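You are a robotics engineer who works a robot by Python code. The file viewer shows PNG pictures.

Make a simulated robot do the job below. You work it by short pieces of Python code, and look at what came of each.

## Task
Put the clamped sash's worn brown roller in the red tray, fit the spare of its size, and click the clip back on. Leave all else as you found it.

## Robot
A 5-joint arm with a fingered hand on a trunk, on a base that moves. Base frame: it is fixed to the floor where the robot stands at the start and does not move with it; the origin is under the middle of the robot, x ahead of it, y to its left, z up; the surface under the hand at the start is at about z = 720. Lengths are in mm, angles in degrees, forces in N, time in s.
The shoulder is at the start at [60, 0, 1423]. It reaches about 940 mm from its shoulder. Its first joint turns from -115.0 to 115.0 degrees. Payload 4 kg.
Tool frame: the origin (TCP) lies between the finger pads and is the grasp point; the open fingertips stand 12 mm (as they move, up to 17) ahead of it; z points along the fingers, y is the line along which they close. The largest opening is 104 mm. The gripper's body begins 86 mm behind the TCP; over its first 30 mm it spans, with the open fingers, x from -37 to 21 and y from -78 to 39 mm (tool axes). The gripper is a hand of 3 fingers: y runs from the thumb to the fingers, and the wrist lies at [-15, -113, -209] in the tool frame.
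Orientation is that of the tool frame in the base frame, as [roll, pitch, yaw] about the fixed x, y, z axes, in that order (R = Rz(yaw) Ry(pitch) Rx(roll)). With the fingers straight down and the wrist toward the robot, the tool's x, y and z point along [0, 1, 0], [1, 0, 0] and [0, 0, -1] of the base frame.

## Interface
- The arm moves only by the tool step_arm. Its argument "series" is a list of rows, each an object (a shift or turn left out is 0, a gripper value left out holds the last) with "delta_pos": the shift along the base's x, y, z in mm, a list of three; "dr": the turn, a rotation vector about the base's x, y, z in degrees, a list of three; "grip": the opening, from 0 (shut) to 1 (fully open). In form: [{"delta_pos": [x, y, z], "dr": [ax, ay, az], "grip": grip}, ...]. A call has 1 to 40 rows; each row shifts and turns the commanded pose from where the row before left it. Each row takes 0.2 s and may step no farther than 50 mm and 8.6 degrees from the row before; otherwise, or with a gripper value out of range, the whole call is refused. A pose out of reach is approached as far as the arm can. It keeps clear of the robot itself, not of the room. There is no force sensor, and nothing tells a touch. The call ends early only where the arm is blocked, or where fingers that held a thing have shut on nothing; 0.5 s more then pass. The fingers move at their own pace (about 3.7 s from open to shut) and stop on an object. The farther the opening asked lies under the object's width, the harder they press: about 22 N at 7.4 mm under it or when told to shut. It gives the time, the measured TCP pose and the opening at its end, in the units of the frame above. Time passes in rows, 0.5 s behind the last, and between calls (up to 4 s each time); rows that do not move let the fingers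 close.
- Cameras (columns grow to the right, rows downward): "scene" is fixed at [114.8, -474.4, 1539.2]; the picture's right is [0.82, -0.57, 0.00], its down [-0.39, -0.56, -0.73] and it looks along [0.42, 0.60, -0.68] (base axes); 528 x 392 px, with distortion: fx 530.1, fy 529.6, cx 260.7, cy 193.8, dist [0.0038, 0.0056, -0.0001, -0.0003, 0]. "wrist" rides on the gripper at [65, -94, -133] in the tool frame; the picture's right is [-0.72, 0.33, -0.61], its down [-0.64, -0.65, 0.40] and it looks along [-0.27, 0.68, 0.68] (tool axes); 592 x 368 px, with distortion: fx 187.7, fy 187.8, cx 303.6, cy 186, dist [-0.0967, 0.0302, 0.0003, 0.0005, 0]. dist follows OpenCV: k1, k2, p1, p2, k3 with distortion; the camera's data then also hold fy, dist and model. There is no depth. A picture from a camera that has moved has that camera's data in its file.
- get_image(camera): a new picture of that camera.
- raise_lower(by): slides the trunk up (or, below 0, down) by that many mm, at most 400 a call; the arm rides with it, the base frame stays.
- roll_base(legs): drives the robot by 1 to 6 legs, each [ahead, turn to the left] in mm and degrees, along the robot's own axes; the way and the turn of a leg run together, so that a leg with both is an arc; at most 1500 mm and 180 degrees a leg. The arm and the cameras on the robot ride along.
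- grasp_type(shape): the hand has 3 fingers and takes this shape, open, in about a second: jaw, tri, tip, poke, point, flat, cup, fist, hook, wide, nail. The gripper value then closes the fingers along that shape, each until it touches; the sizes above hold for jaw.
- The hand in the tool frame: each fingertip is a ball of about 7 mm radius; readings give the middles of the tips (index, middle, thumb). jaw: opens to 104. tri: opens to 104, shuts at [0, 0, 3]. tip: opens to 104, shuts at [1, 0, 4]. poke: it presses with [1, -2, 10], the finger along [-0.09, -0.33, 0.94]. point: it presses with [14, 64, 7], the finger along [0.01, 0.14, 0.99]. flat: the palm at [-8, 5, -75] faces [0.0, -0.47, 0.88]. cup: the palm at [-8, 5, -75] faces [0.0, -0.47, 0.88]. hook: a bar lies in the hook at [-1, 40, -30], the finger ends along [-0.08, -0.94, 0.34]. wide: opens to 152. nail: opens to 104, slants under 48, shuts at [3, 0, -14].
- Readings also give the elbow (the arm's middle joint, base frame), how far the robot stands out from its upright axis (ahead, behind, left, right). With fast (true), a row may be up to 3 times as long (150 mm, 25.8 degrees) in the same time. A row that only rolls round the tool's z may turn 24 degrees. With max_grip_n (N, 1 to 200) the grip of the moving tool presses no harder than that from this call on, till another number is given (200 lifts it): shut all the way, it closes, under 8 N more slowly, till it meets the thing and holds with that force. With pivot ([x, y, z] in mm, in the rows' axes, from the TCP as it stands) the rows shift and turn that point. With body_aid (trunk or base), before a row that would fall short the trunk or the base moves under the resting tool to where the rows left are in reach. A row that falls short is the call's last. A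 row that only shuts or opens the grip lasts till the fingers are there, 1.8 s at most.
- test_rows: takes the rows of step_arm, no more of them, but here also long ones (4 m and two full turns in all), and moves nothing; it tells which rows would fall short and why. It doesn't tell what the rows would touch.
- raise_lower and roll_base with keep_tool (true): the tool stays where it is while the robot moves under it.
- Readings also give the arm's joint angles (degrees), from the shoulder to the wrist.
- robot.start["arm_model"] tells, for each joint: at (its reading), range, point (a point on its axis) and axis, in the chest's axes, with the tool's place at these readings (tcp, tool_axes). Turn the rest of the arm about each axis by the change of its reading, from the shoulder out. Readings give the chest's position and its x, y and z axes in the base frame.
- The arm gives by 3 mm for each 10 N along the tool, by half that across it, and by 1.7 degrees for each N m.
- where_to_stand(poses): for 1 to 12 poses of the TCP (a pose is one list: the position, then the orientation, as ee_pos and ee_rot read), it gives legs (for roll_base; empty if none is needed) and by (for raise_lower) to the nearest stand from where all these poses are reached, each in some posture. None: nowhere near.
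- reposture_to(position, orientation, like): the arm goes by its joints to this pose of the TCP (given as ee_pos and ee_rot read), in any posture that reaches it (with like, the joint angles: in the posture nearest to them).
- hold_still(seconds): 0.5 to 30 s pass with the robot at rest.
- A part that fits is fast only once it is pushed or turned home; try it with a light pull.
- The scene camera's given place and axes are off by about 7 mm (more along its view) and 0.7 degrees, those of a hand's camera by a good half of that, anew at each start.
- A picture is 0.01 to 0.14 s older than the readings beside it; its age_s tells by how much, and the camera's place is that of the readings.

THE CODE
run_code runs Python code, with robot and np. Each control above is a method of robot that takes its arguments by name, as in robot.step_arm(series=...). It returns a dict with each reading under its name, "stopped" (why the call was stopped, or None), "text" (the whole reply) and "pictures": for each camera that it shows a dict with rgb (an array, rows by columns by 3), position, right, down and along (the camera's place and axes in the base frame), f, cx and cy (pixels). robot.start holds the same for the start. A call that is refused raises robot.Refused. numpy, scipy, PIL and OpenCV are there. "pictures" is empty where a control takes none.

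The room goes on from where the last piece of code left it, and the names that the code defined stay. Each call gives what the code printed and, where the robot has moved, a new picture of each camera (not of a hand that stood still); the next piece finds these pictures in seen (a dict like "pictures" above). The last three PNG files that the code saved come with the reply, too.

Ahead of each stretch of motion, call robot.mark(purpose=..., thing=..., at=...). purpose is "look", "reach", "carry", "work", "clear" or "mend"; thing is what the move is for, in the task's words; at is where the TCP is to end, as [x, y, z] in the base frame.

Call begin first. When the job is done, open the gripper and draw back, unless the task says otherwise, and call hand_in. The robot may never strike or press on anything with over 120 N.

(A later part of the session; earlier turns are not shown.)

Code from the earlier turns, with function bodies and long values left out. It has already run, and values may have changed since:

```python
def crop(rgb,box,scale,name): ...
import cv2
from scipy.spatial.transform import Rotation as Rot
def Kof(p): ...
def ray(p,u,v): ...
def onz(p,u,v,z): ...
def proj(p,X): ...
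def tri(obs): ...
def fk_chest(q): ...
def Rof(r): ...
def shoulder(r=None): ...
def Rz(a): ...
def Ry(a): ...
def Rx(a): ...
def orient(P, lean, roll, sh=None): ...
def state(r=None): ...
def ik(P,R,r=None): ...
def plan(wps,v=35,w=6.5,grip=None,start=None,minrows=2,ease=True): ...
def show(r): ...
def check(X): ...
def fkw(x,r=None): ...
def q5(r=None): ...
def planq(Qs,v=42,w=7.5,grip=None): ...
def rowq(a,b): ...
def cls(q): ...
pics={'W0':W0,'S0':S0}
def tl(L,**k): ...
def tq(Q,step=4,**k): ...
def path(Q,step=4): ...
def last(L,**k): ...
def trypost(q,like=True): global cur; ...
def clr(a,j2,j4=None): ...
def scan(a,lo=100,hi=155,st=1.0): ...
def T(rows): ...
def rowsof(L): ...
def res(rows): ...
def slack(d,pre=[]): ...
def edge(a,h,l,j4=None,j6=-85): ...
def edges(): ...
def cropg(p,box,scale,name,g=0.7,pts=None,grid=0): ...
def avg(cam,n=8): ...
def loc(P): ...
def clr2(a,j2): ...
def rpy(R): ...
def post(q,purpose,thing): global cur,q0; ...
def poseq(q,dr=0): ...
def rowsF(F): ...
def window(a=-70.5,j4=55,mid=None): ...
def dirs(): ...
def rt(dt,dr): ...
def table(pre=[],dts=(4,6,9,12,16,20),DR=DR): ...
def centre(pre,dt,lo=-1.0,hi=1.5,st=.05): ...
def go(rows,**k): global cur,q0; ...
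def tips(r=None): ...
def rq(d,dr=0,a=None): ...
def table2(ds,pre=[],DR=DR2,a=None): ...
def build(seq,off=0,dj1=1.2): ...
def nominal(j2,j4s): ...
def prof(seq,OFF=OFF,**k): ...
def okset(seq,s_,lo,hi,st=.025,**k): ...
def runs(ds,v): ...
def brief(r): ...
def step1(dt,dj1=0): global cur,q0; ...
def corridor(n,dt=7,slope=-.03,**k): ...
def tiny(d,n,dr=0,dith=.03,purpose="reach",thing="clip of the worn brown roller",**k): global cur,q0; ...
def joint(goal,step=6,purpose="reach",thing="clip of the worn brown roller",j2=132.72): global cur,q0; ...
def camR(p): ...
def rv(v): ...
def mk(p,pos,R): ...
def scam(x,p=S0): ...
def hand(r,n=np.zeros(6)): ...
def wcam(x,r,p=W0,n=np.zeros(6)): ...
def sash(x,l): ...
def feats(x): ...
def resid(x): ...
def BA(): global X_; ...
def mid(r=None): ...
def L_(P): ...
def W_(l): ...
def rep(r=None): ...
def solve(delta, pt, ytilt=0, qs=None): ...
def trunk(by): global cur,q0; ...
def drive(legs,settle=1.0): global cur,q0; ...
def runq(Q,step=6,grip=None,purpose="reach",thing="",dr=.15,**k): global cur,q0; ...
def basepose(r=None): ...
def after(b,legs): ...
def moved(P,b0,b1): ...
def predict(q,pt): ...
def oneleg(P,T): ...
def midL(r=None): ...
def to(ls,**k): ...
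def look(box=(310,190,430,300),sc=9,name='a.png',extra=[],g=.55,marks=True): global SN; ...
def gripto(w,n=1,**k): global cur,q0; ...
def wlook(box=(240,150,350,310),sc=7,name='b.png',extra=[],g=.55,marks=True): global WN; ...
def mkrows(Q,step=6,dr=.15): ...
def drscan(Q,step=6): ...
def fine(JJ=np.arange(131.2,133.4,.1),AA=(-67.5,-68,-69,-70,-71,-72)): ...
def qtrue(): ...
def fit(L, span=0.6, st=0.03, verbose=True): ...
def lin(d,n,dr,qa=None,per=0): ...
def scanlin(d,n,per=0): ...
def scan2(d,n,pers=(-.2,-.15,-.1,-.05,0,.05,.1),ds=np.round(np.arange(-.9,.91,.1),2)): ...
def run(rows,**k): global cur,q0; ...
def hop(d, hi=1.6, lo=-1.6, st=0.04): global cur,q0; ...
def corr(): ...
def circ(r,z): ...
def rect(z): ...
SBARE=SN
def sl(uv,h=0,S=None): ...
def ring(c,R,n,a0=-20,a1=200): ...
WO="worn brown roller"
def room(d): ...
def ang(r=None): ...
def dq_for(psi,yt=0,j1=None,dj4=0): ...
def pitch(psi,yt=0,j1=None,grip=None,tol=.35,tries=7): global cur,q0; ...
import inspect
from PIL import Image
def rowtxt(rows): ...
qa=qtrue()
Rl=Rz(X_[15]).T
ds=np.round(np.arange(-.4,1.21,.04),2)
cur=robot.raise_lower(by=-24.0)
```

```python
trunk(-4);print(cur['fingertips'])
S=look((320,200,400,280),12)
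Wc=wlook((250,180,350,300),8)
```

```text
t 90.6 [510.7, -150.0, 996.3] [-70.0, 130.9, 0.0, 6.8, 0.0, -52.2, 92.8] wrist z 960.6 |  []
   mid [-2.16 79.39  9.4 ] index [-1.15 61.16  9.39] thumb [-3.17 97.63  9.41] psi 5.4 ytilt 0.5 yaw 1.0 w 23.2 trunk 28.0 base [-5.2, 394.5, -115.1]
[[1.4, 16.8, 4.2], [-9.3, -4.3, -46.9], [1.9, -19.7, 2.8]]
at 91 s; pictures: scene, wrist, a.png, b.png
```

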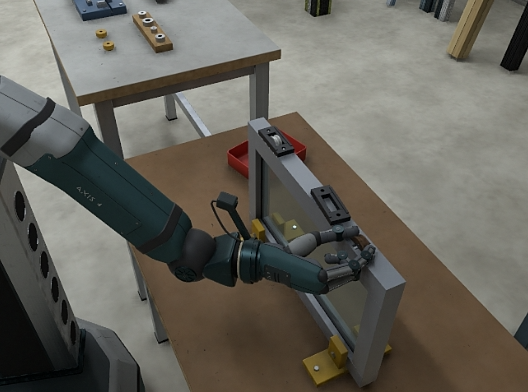

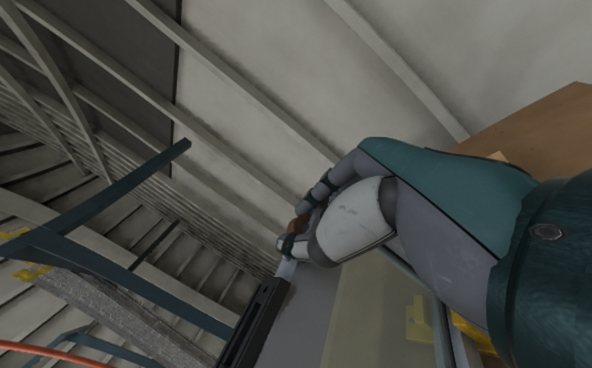

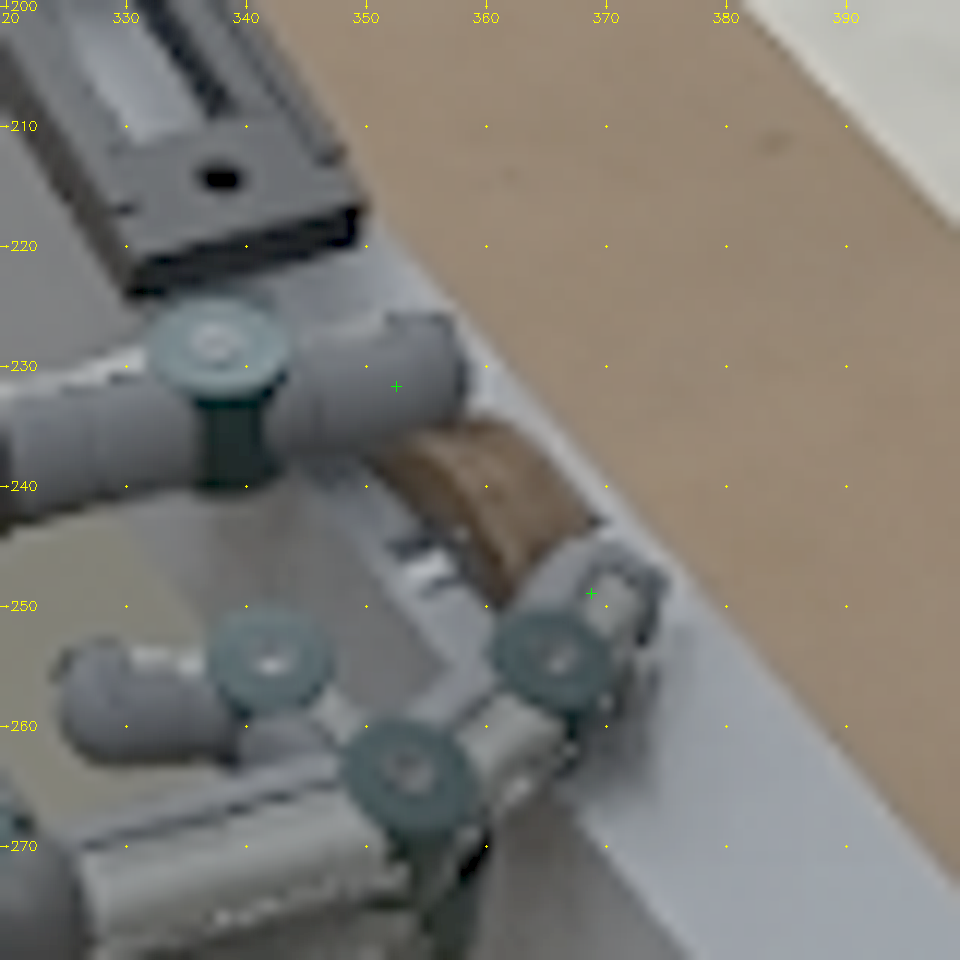

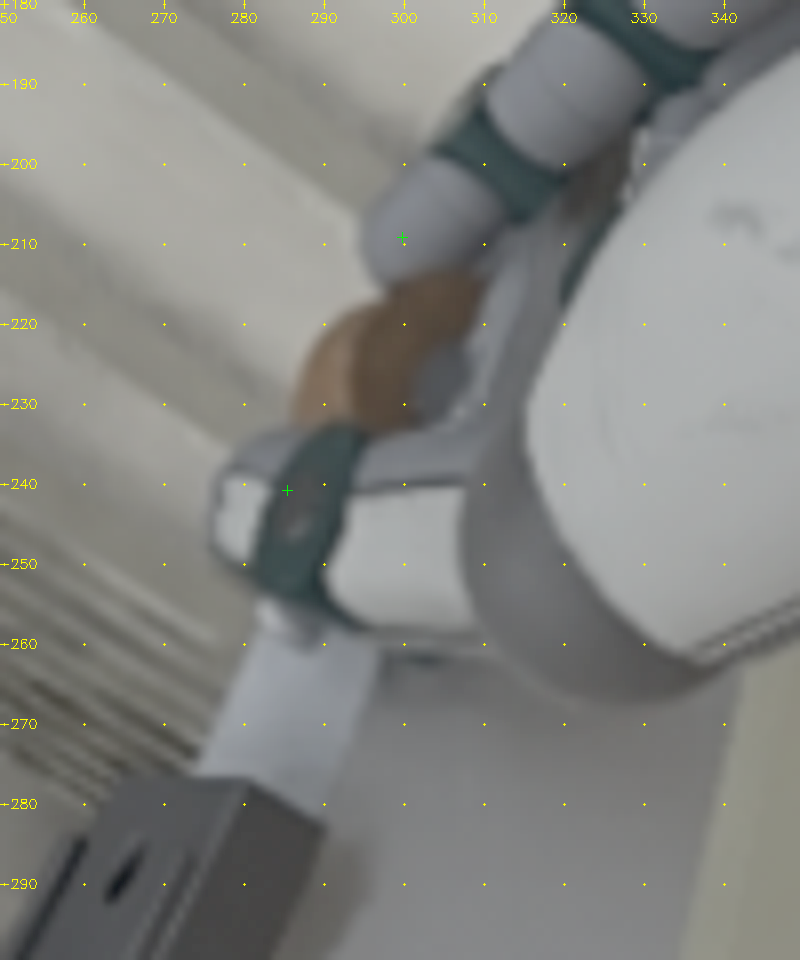

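```python
gripto(0,max_grip_n=3)
robot.mark(purpose='carry',thing=WO,at=W_(np.array([-4,79,17.])).round(1).tolist())
cur=robot.raise_lower(by=11.0);q0=q5();brief(cur);rep();print(cur['fingertips'])
S=look((320,200,400,280),12)
Wc=wlook((250,180,350,300),8)
```

```text
t 91.3 [512.4, -150.5, 996.7] [-70.0, 130.8, 0.0, 6.9, 0.0, -52.1, 92.8] wrist z 961.5 |  []
   mid [-1.04 80.05 10.04] index [-0.91 62.1   9.71] thumb [-1.17 98.   10.37] psi 5.3 ytilt 0.4 yaw 1.0 w 25.4 trunk 28.0 base [-5.2, 394.5, -115.1]
[[1.5, 15.6, 2.7], [-8.0, -3.0, -51.4], [2.4, -20.3, 3.1]]
t 92.2 [511.8, -151.4, 1002.9] [-70.0, 130.7, 0.0, 7.4, 0.0, -52.1, 92.9] wrist z 969.7 |  []
   mid [-1.85 76.84 14.49] index [-1.36 61.7  14.3 ] thumb [-2.34 91.99 14.69] psi 4.9 ytilt 0.1 yaw 0.8 w 21.3 trunk 17.0 base [-5.2, 394.5, -115.1]
[[0.0, 15.0, 2.6], [-8.1, -3.0, -53.8], [0.5, -15.3, 2.1]]
at 93 s; pictures: scene, wrist, a.png, b.png
```

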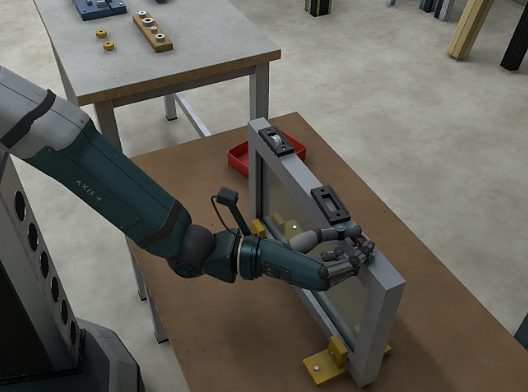

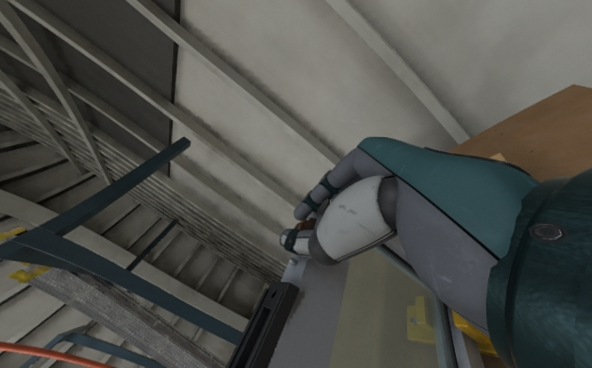

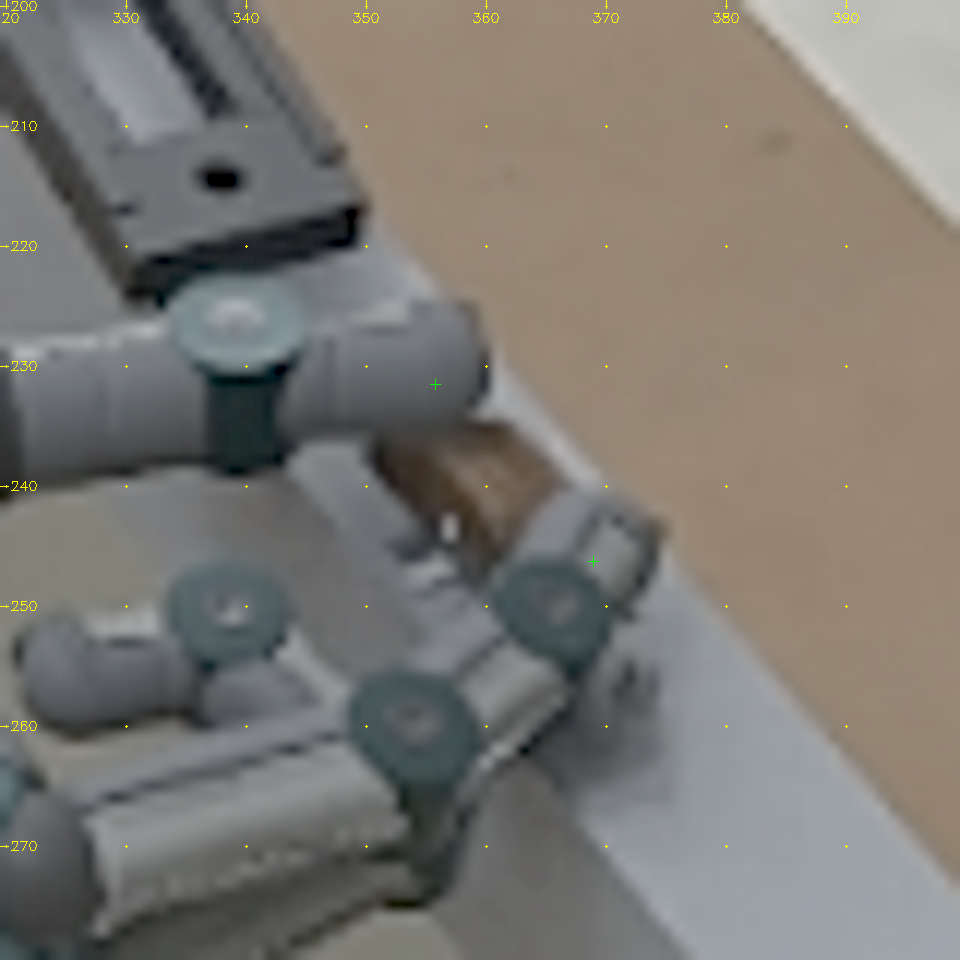

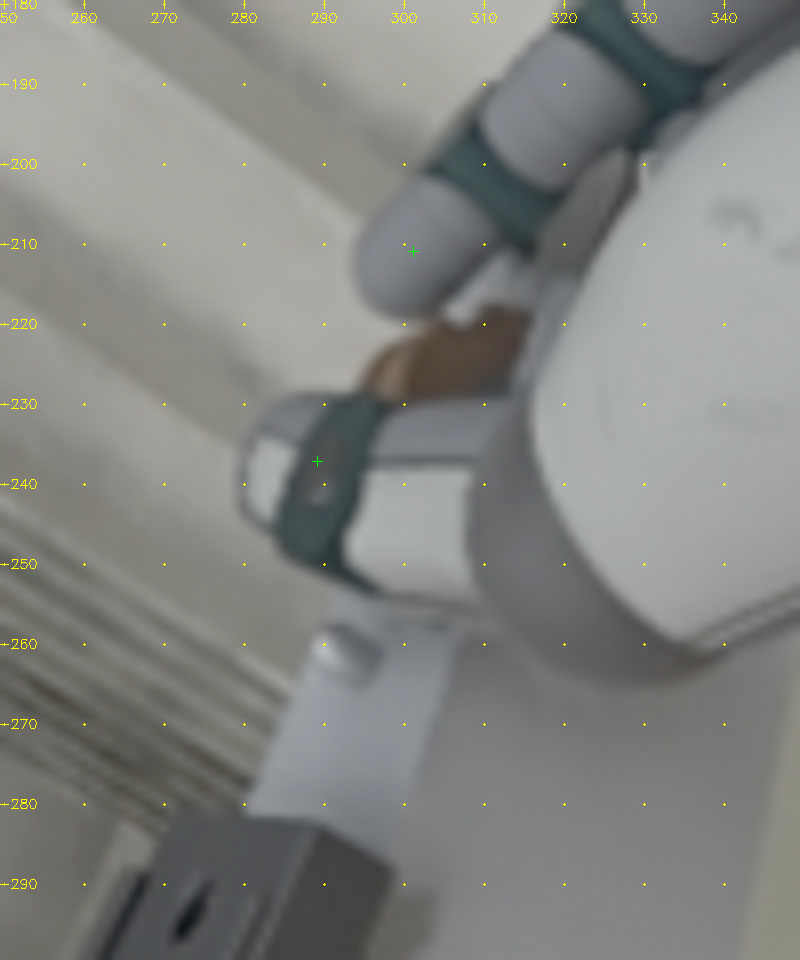

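```python
for k,p in pics.items():
    print(k,np.round(p['position']),np.round(p['along'],2),p['rgb'].shape)
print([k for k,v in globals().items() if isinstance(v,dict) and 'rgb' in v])
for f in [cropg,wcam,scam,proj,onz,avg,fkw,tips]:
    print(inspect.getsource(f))
ks=[k for k in pics if k.startswith('W')]
ims=[np.clip(255*(np.array(pics[k]['rgb'],float)/255)**.6,0,255).astype('uint8') for k in ks]
while len(ims)%2: ims.append(ims[0]*0)
Image.fromarray(np.vstack([np.hstack(ims[i:i+2]) for i in range(0,len(ims),2)])).save('a.png');print(ks)
```

```text
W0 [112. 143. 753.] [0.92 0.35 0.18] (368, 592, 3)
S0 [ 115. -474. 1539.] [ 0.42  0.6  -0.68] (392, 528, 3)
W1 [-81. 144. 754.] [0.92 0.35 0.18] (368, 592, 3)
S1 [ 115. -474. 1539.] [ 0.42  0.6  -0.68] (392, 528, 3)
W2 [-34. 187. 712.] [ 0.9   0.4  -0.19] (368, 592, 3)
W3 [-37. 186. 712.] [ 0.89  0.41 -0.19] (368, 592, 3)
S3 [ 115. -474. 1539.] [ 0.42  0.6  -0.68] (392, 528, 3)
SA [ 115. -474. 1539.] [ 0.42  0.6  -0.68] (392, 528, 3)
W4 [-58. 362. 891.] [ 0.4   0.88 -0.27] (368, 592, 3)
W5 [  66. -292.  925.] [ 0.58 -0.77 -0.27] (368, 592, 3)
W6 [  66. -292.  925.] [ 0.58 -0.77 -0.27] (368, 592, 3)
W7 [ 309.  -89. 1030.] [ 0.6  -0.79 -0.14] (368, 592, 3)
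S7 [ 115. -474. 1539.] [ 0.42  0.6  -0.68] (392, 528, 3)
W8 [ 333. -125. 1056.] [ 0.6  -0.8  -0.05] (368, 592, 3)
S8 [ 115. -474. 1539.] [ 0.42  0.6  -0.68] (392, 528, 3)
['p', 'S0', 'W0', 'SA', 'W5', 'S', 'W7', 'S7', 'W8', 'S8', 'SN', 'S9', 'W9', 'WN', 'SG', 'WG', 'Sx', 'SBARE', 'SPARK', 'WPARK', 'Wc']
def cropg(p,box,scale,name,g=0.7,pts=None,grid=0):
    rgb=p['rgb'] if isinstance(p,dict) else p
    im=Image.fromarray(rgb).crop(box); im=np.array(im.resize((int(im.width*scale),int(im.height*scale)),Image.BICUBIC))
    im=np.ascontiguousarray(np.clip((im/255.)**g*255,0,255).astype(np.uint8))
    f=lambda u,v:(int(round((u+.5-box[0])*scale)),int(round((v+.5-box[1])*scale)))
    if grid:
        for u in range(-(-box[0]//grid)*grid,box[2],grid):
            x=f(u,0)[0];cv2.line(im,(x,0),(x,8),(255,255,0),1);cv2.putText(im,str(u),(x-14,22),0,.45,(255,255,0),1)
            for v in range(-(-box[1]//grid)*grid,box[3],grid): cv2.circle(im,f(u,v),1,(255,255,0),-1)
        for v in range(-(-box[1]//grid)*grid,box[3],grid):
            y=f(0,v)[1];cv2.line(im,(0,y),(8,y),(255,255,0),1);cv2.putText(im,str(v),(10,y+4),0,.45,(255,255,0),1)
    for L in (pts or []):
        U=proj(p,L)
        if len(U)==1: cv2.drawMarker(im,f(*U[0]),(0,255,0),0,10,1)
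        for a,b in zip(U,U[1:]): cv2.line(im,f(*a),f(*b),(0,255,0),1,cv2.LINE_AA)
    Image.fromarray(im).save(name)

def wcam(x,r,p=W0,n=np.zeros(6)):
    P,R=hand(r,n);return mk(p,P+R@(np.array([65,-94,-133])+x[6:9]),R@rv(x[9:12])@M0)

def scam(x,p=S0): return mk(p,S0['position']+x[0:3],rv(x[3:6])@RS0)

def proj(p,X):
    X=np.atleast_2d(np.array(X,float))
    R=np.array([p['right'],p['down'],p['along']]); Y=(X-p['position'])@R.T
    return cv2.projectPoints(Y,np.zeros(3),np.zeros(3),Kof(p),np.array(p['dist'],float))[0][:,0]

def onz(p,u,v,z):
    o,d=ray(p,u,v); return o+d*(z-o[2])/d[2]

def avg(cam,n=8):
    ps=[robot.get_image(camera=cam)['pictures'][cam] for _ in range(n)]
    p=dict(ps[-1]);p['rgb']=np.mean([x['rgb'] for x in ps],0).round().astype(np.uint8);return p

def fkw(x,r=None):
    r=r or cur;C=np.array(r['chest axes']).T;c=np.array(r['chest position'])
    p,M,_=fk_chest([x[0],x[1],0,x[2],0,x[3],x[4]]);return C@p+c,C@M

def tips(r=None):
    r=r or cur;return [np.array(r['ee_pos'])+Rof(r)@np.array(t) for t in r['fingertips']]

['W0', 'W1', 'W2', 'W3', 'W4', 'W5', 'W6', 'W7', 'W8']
at 93 s; pictures: a.png
```

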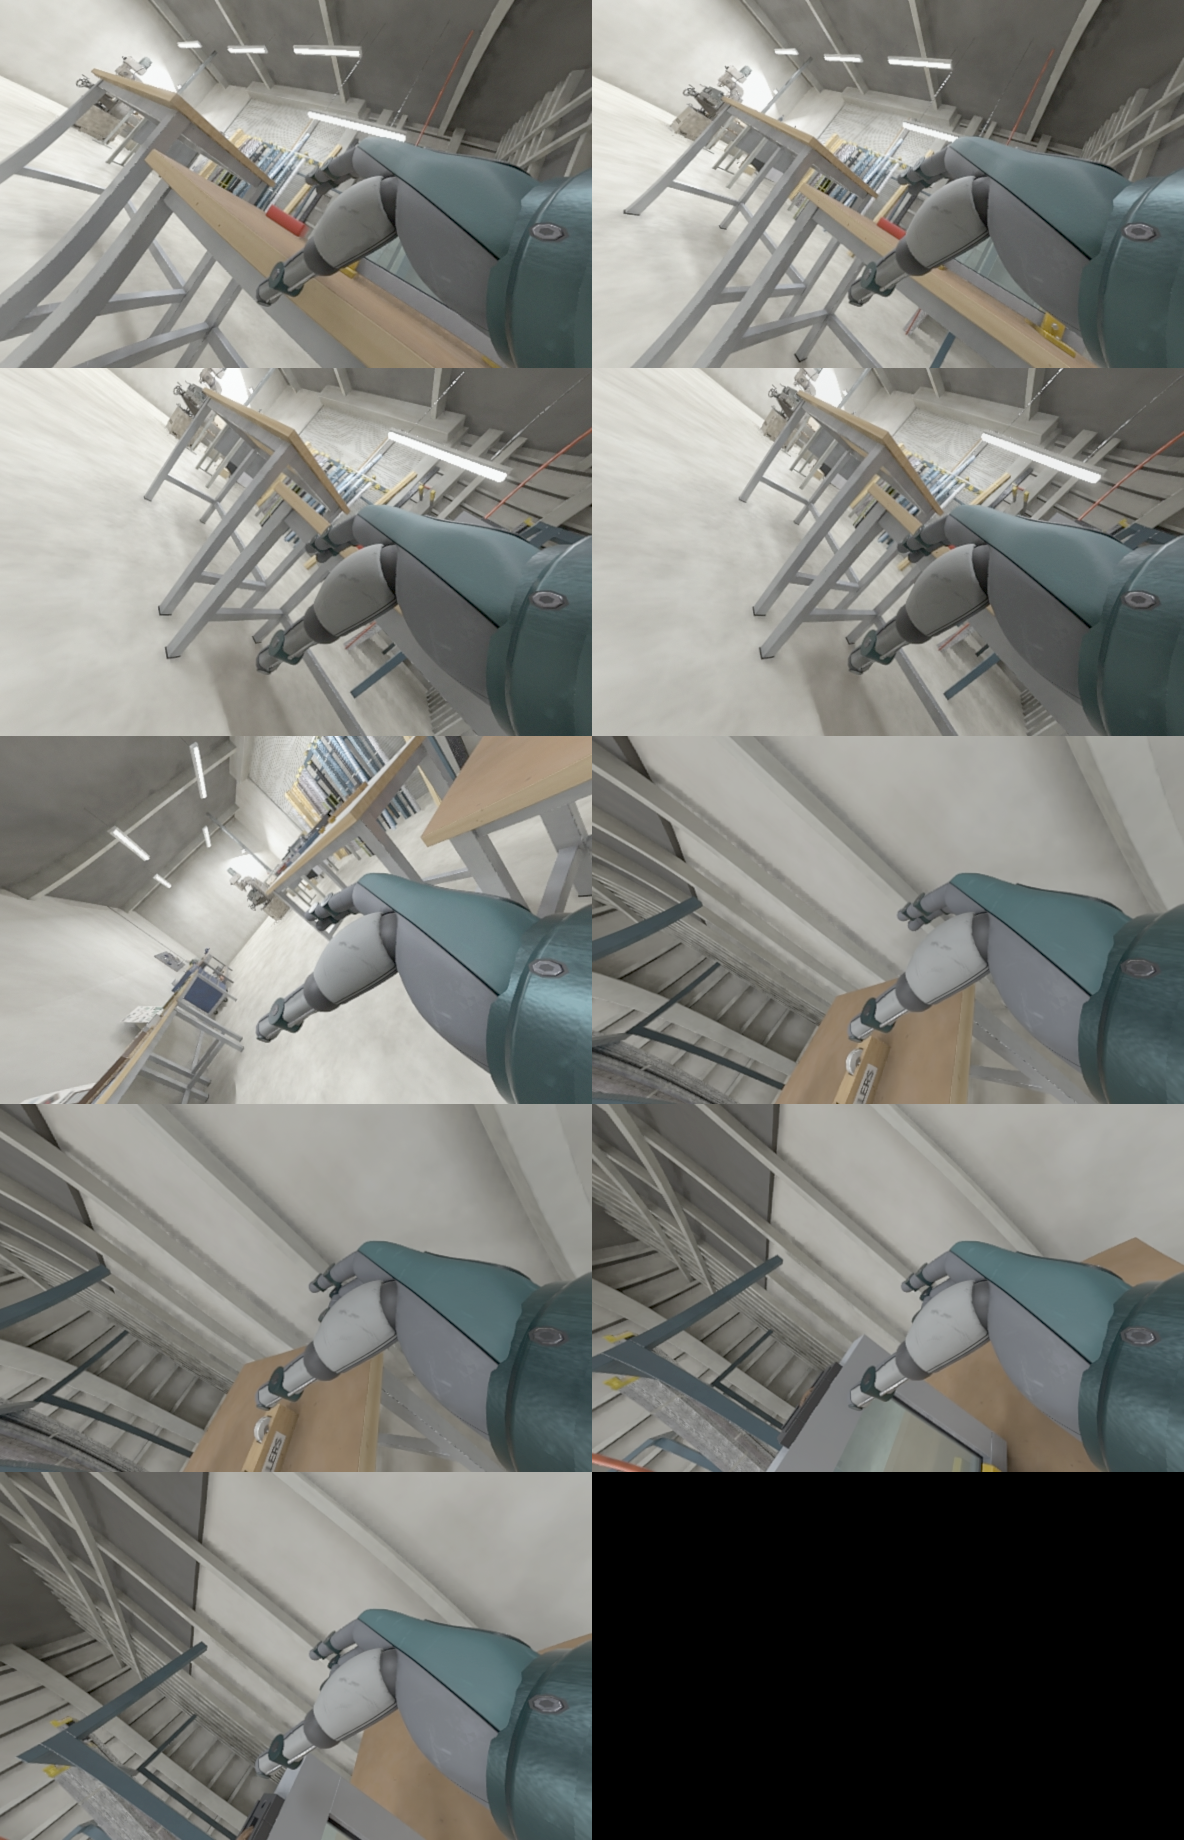

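```python
def topdown(p,z,xr=(-1500,1200),yr=(-1600,1600),res_=5):
    xs=np.arange(xr[1],xr[0],-res_);ys=np.arange(yr[1],yr[0],-res_)
    G=np.stack(np.meshgrid(xs,ys,indexing='ij'),-1).reshape(-1,2);X=np.c_[G,np.full(len(G),z)]
    R=np.array([p['right'],p['down'],p['along']]);Y=(X-p['position'])@R.T
    ok=(Y[:,2]>1)&(np.hypot(Y[:,0],Y[:,1])<2.2*Y[:,2]);Y[~ok]=[0,0,1]
    x=Y[:,0]/Y[:,2];y=Y[:,1]/Y[:,2];r2=x*x+y*y;k=p['dist'];f=1+k[0]*r2+k[1]*r2*r2;K=Kof(p)
    u=K[0,0]*x*f+K[0,2];v=K[1,1]*y*f+K[1,2];u[~ok]=-10
    im=cv2.remap(p['rgb'],u.reshape(len(xs),-1).astype('f4'),v.reshape(len(xs),-1).astype('f4'),cv2.INTER_LINEAR)
    im=np.ascontiguousarray((255*(im/255.)**.6).astype('uint8'))
    st=100*res_ if res_>=1 else 50
    for gx in range(int(np.ceil(xr[0]/st)*st),xr[1],int(st)):
        for gy in range(int(np.ceil(yr[0]/st)*st),yr[1],int(st)):
            c=(int((yr[1]-gy)/res_),int((xr[1]-gx)/res_));cv2.circle(im,c,2,(255,0,0),-1);cv2.putText(im,'%d,%d'%(gx,gy),c,0,.33,(255,0,0),1)
    return im
Image.fromarray(np.vstack([np.hstack([topdown(pics['W4'],0),topdown(pics['W5'],0)]),np.hstack([topdown(pics['W5'],720),topdown(WN,720)])])).save('a.png')
cropg(pics['W4'],(0,190,300,368),4,'b.png',.7,grid=20)
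cropg(pics['W5'],(170,220,520,368),3.5,'c.png',.6,grid=20)
```

```text
at 93 s; pictures: a.png, b.png, c.png
```

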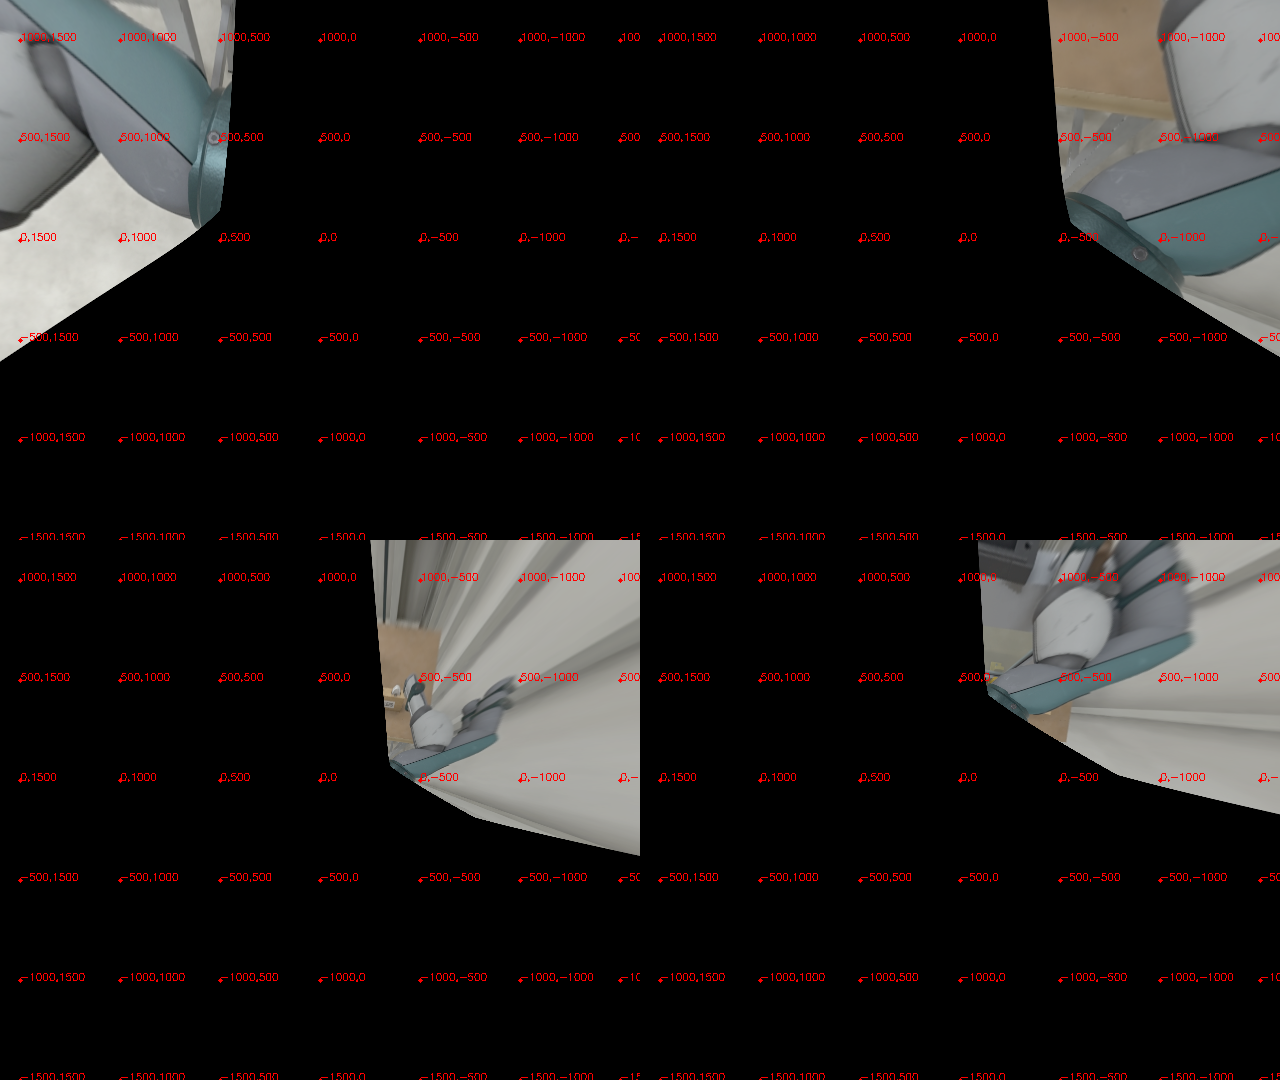

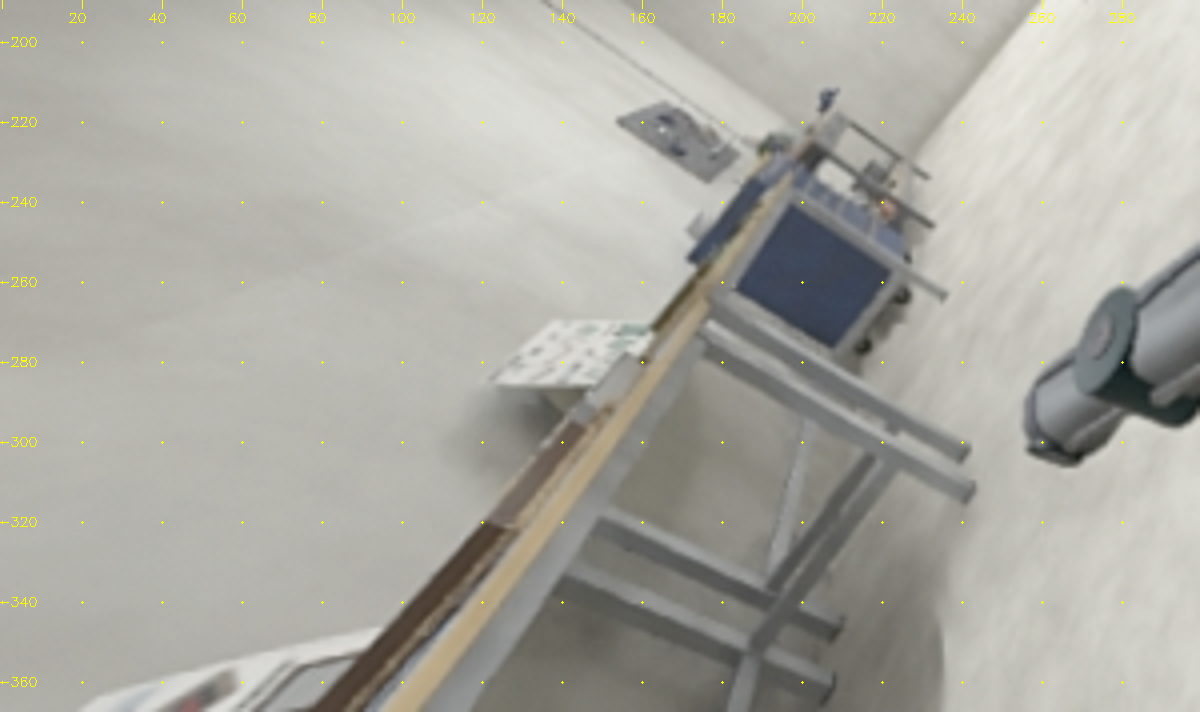

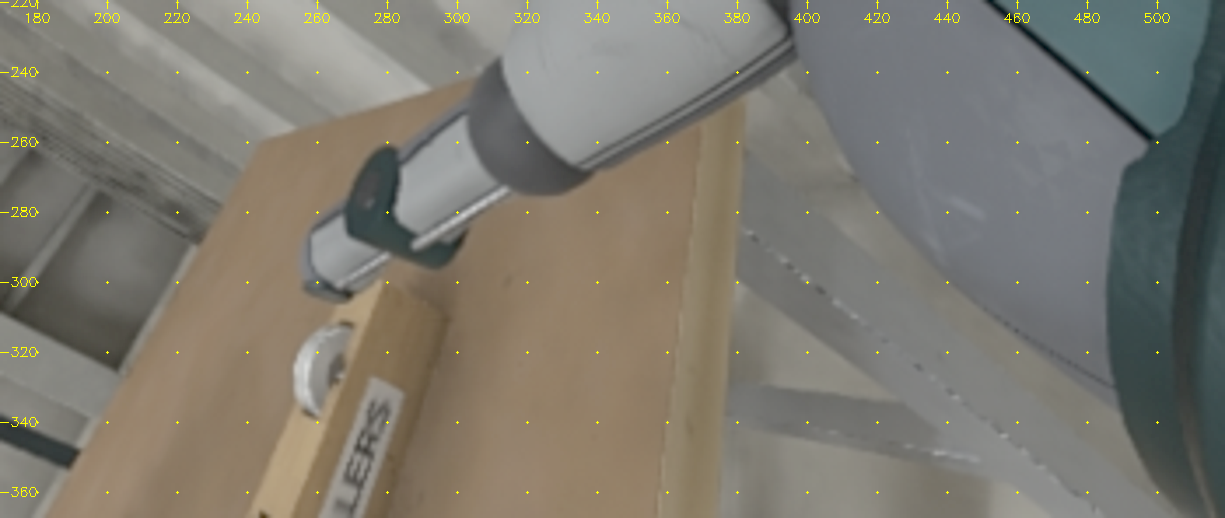

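```python
for uv in [(241,303),(242,312),(208,347),(207,361),(235,263)]: print(uv,onz(pics['W4'],*uv,0).round())
def pano(p,az=(40,-140),el=(50,-70),k=6):
    A=np.radians(np.arange(az[0],az[1],-1/k));E=np.radians(np.arange(el[0],el[1],-1/k))
    D=np.stack([np.cos(E)[:,None]*np.cos(A),np.cos(E)[:,None]*np.sin(A),np.sin(E)[:,None]+0*A],-1).reshape(-1,3)
    R=np.array([p['right'],p['down'],p['along']]);Y=D@R.T
    ok=(Y[:,2]>.01)&(np.hypot(Y[:,0],Y[:,1])<2.2*Y[:,2]);Y[~ok]=[0,0,1]
    x=Y[:,0]/Y[:,2];y=Y[:,1]/Y[:,2];r2=x*x+y*y;kk=p['dist'];f=1+kk[0]*r2+kk[1]*r2*r2;K=Kof(p)
    u=K[0,0]*x*f+K[0,2];v=K[1,1]*y*f+K[1,2];u[~ok]=-10
    im=cv2.remap(p['rgb'],u.reshape(len(E),-1).astype('f4'),v.reshape(len(E),-1).astype('f4'),cv2.INTER_CUBIC)
    im=np.ascontiguousarray((255*(im/255.)**.7).astype('uint8'))
    for a in range(az[0],az[1],-10): cv2.putText(im,str(a),(int((az[0]-a)*k),12),0,.4,(255,255,0),1);cv2.line(im,(int((az[0]-a)*k),el[0]*k-5),(int((az[0]-a)*k),el[0]*k+5),(255,255,0))
    return im
Image.fromarray(pano(pics['W5'])).save('a.png');Image.fromarray(pano(pics['W7'])).save('b.png');Image.fromarray(pano(WN)).save('c.png');print(WN['position'])
```

```text
(241, 303) [-626. 2662.    0.]
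(242, 312) [-654. 2494.   -0.]
(208, 347) [-1181.  2767.     0.]
(207, 361) [-1194.  2571.    -0.]
(235, 263) [-450. 4002.    0.]
[ 389.8  -37.3 1057.6]
at 93 s; pictures: a.png, b.png, c.png
```

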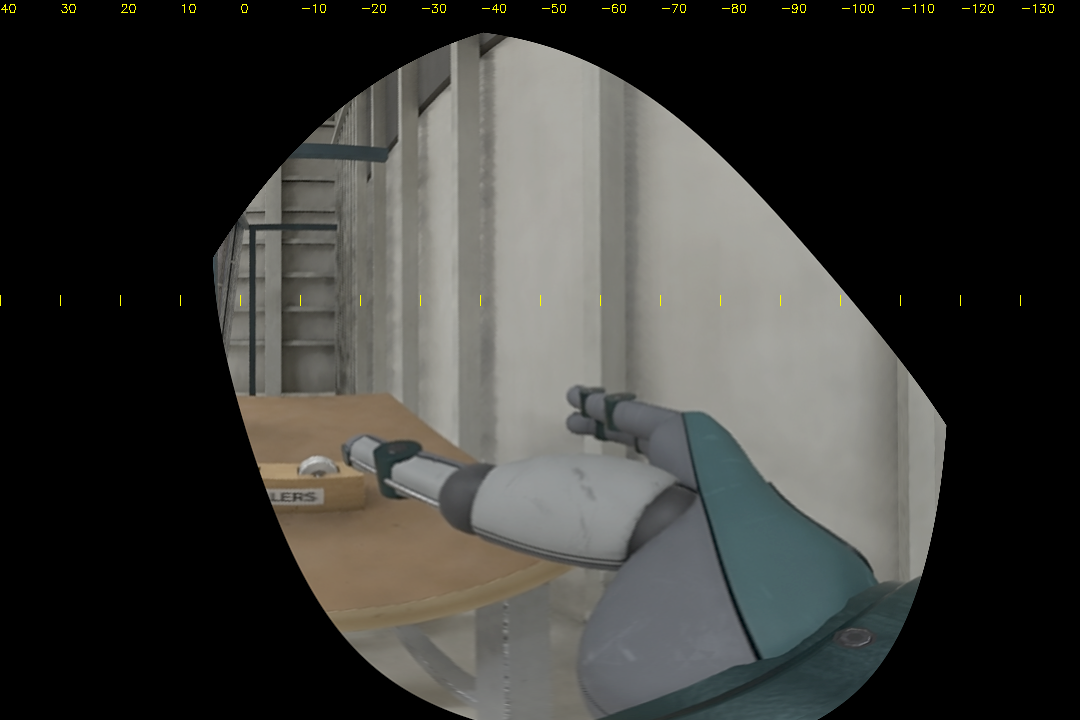

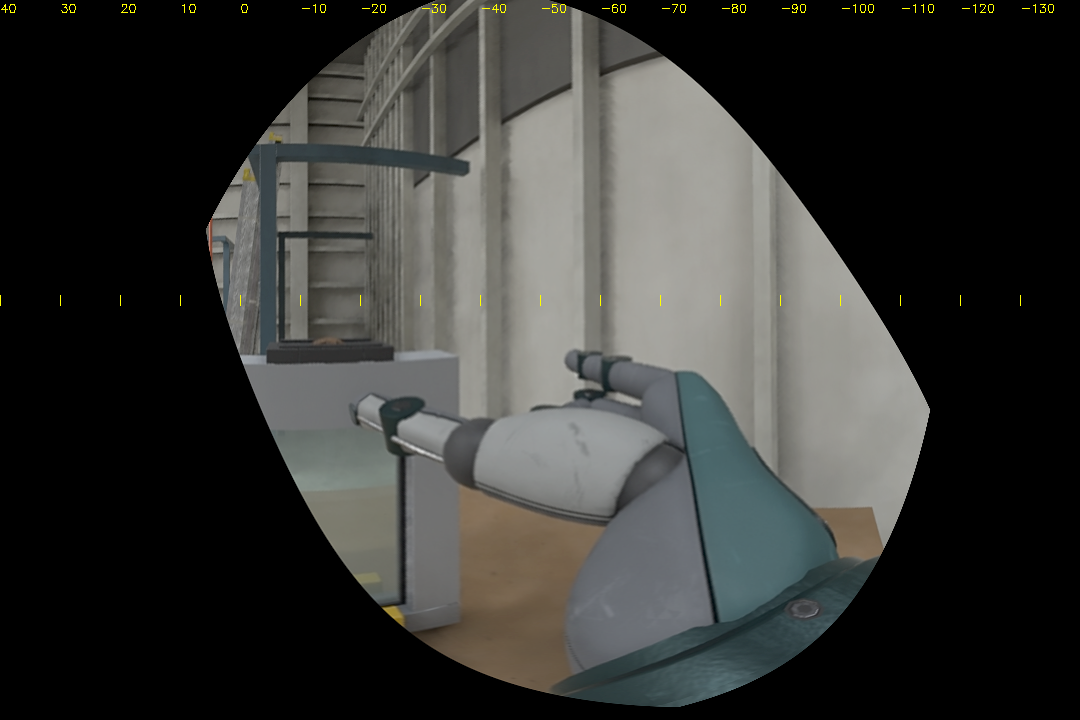

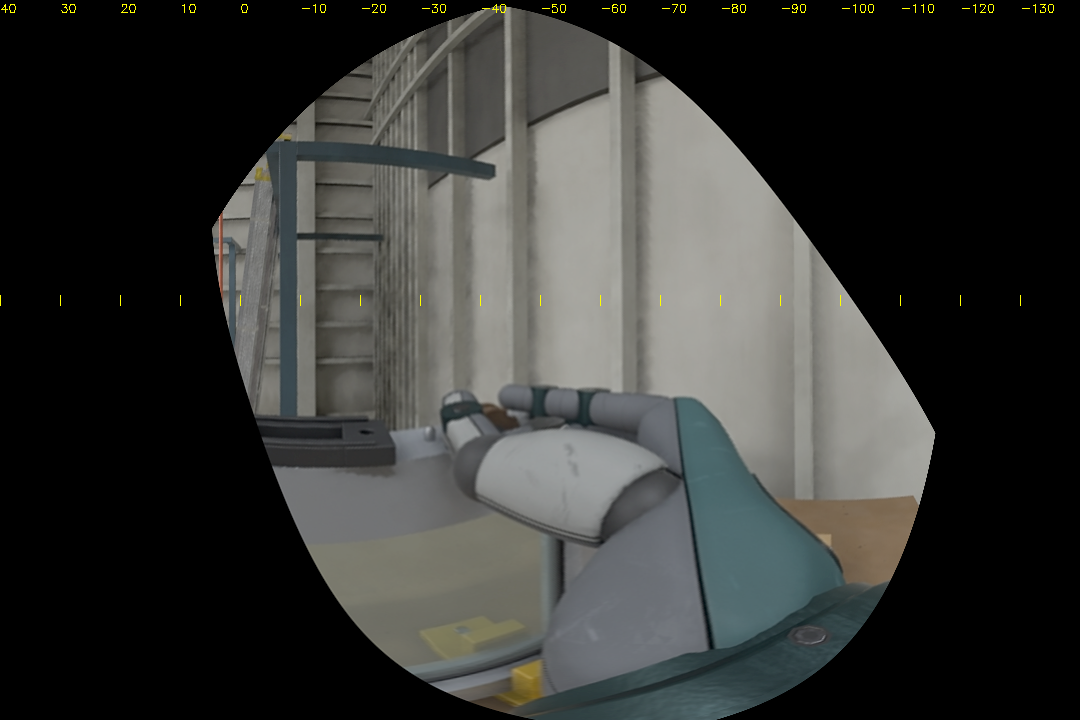

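```python
WN=avg('wrist',16);SN=avg('scene',16);Wc=wcam(X_,cur,WN);S=scam(X_,SN)
cropg(Wc,(270,195,335,275),13,'a.png',.5,grid=5)
cropg(scam(X_,SBARE),(338,220,385,267),21,'b.png',.55,grid=5)
cropg(pics['W6'],(235,290,305,368),13,'c.png',.7,grid=5)
print(L_(np.array([340,-808,0.])),L_(np.array([796,-869,0.])))
```

```text
[ -73.02 -598.54 -988.86] [ 386.93 -588.74 -988.86]
at 93 s; pictures: a.png, b.png, c.png
```

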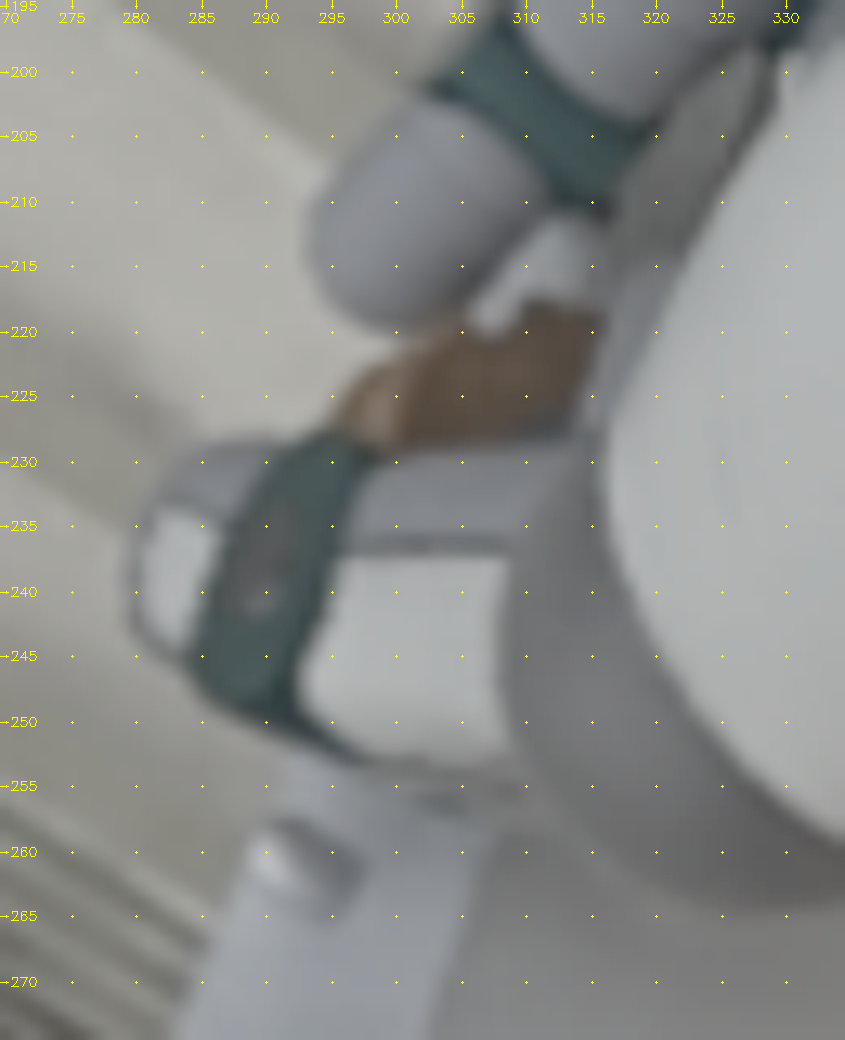

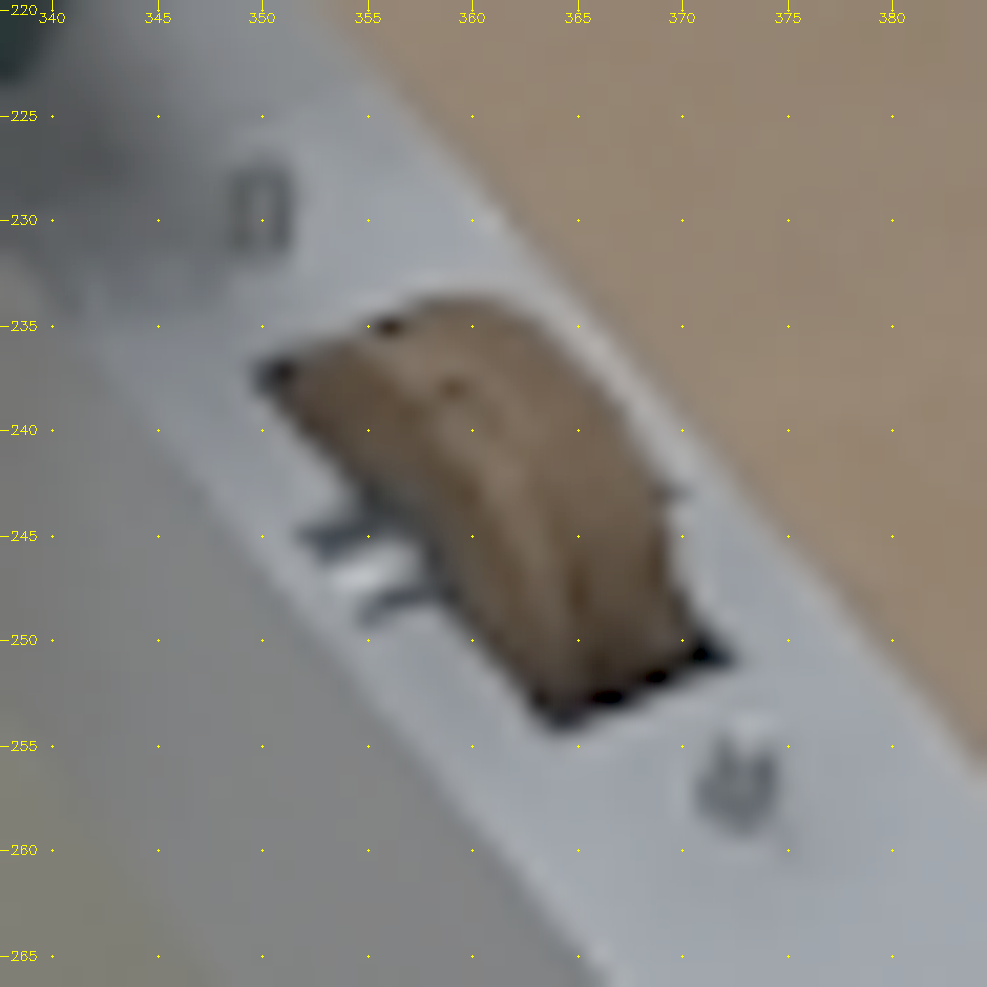

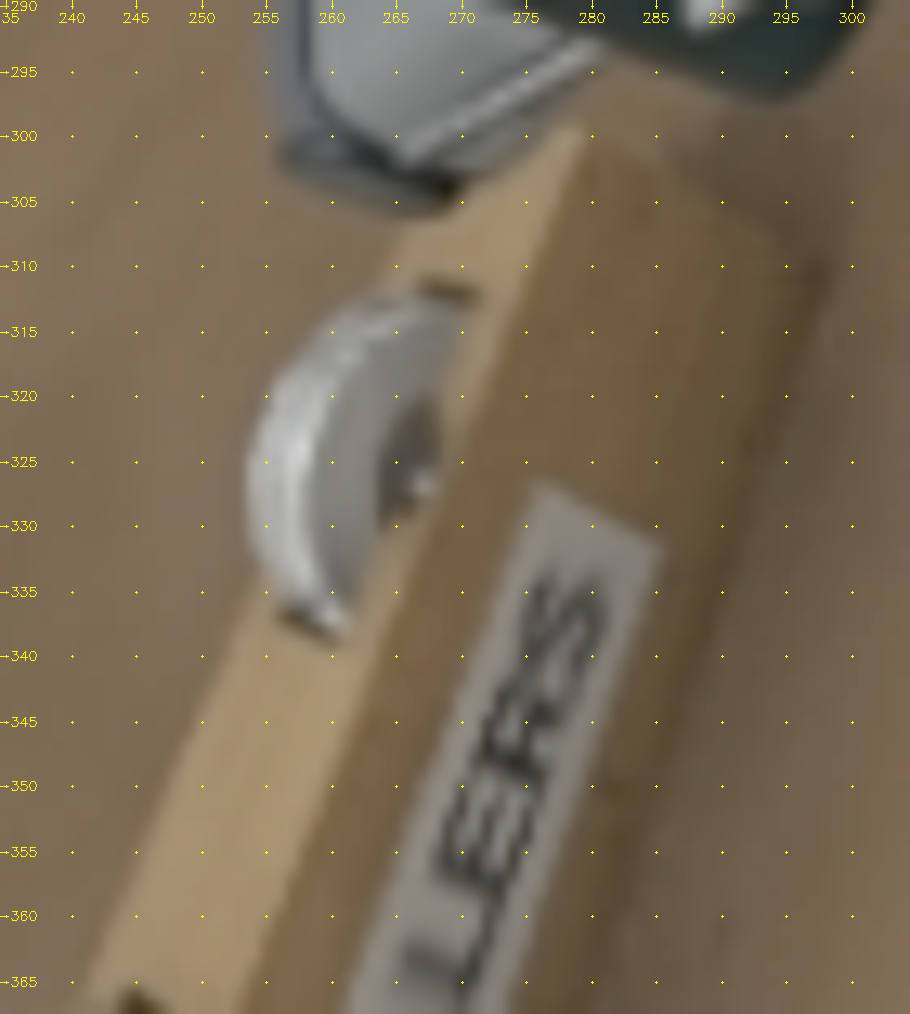

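```python
b=basepose();legs=[[440,0]];T=moved(np.array(cur['ee_pos']),b,after(b,legs))+[0,0,16]
print(L_(T))
robot.mark(purpose='mend',thing=WO,at=T.round(1).tolist())
gripto(26)
trunk(15)
if midL()[2]>26:
    drive(legs,settle=0.5)
    WN=avg('wrist');pics['W10']=wcam(X_,cur,WN);Image.fromarray(pano(pics['W10'])).save('a.png')
```

```text
[-127.32 -345.76   30.04]
t 93.9 [511.8, -151.8, 1002.5] [-70.0, 130.2, 0.0, 8.4, 0.0, -52.6, 92.9] wrist z 969.3 |  []
   mid [-0.43 76.92 13.96] index [ 0.34 56.23 14.45] thumb [-1.19 97.61 13.47] psi 4.9 ytilt 0.1 yaw 0.8 w 26.4 trunk 17.0 base [-5.2, 394.5, -115.1]
[[0.4, 20.1, 4.2], [-9.0, -3.4, -48.0], [-0.4, -21.3, 3.2]]
t 94.8 [511.7, -149.4, 1018.1] [-70.0, 130.9, 0.0, 7.1, 0.0, -51.9, 92.9] wrist z 984.9 |  []
   mid [-0.89 79.27 29.56] index [-0.13 58.58 30.05] thumb [-1.66 99.96 29.07] psi 4.9 ytilt 0.1 yaw 0.8 w 26.4 trunk 2.0 base [-5.2, 394.5, -115.1]
t 97.6 [326.5, -544.4, 1018.9] [-70.0, 130.8, 0.0, 7.2, 0.0, -52.0, 92.9] wrist z 985.5 |  []
   mid [-122.67 -341.55   30.26] index [-121.94 -362.24   30.75] thumb [-123.4  -320.86   29.77] psi 4.9 ytilt 0.1 yaw 0.7 w 26.4 trunk 2.0 base [-185.8, 3.4, -115.3]
at 98 s; pictures: scene, wrist, a.png
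```

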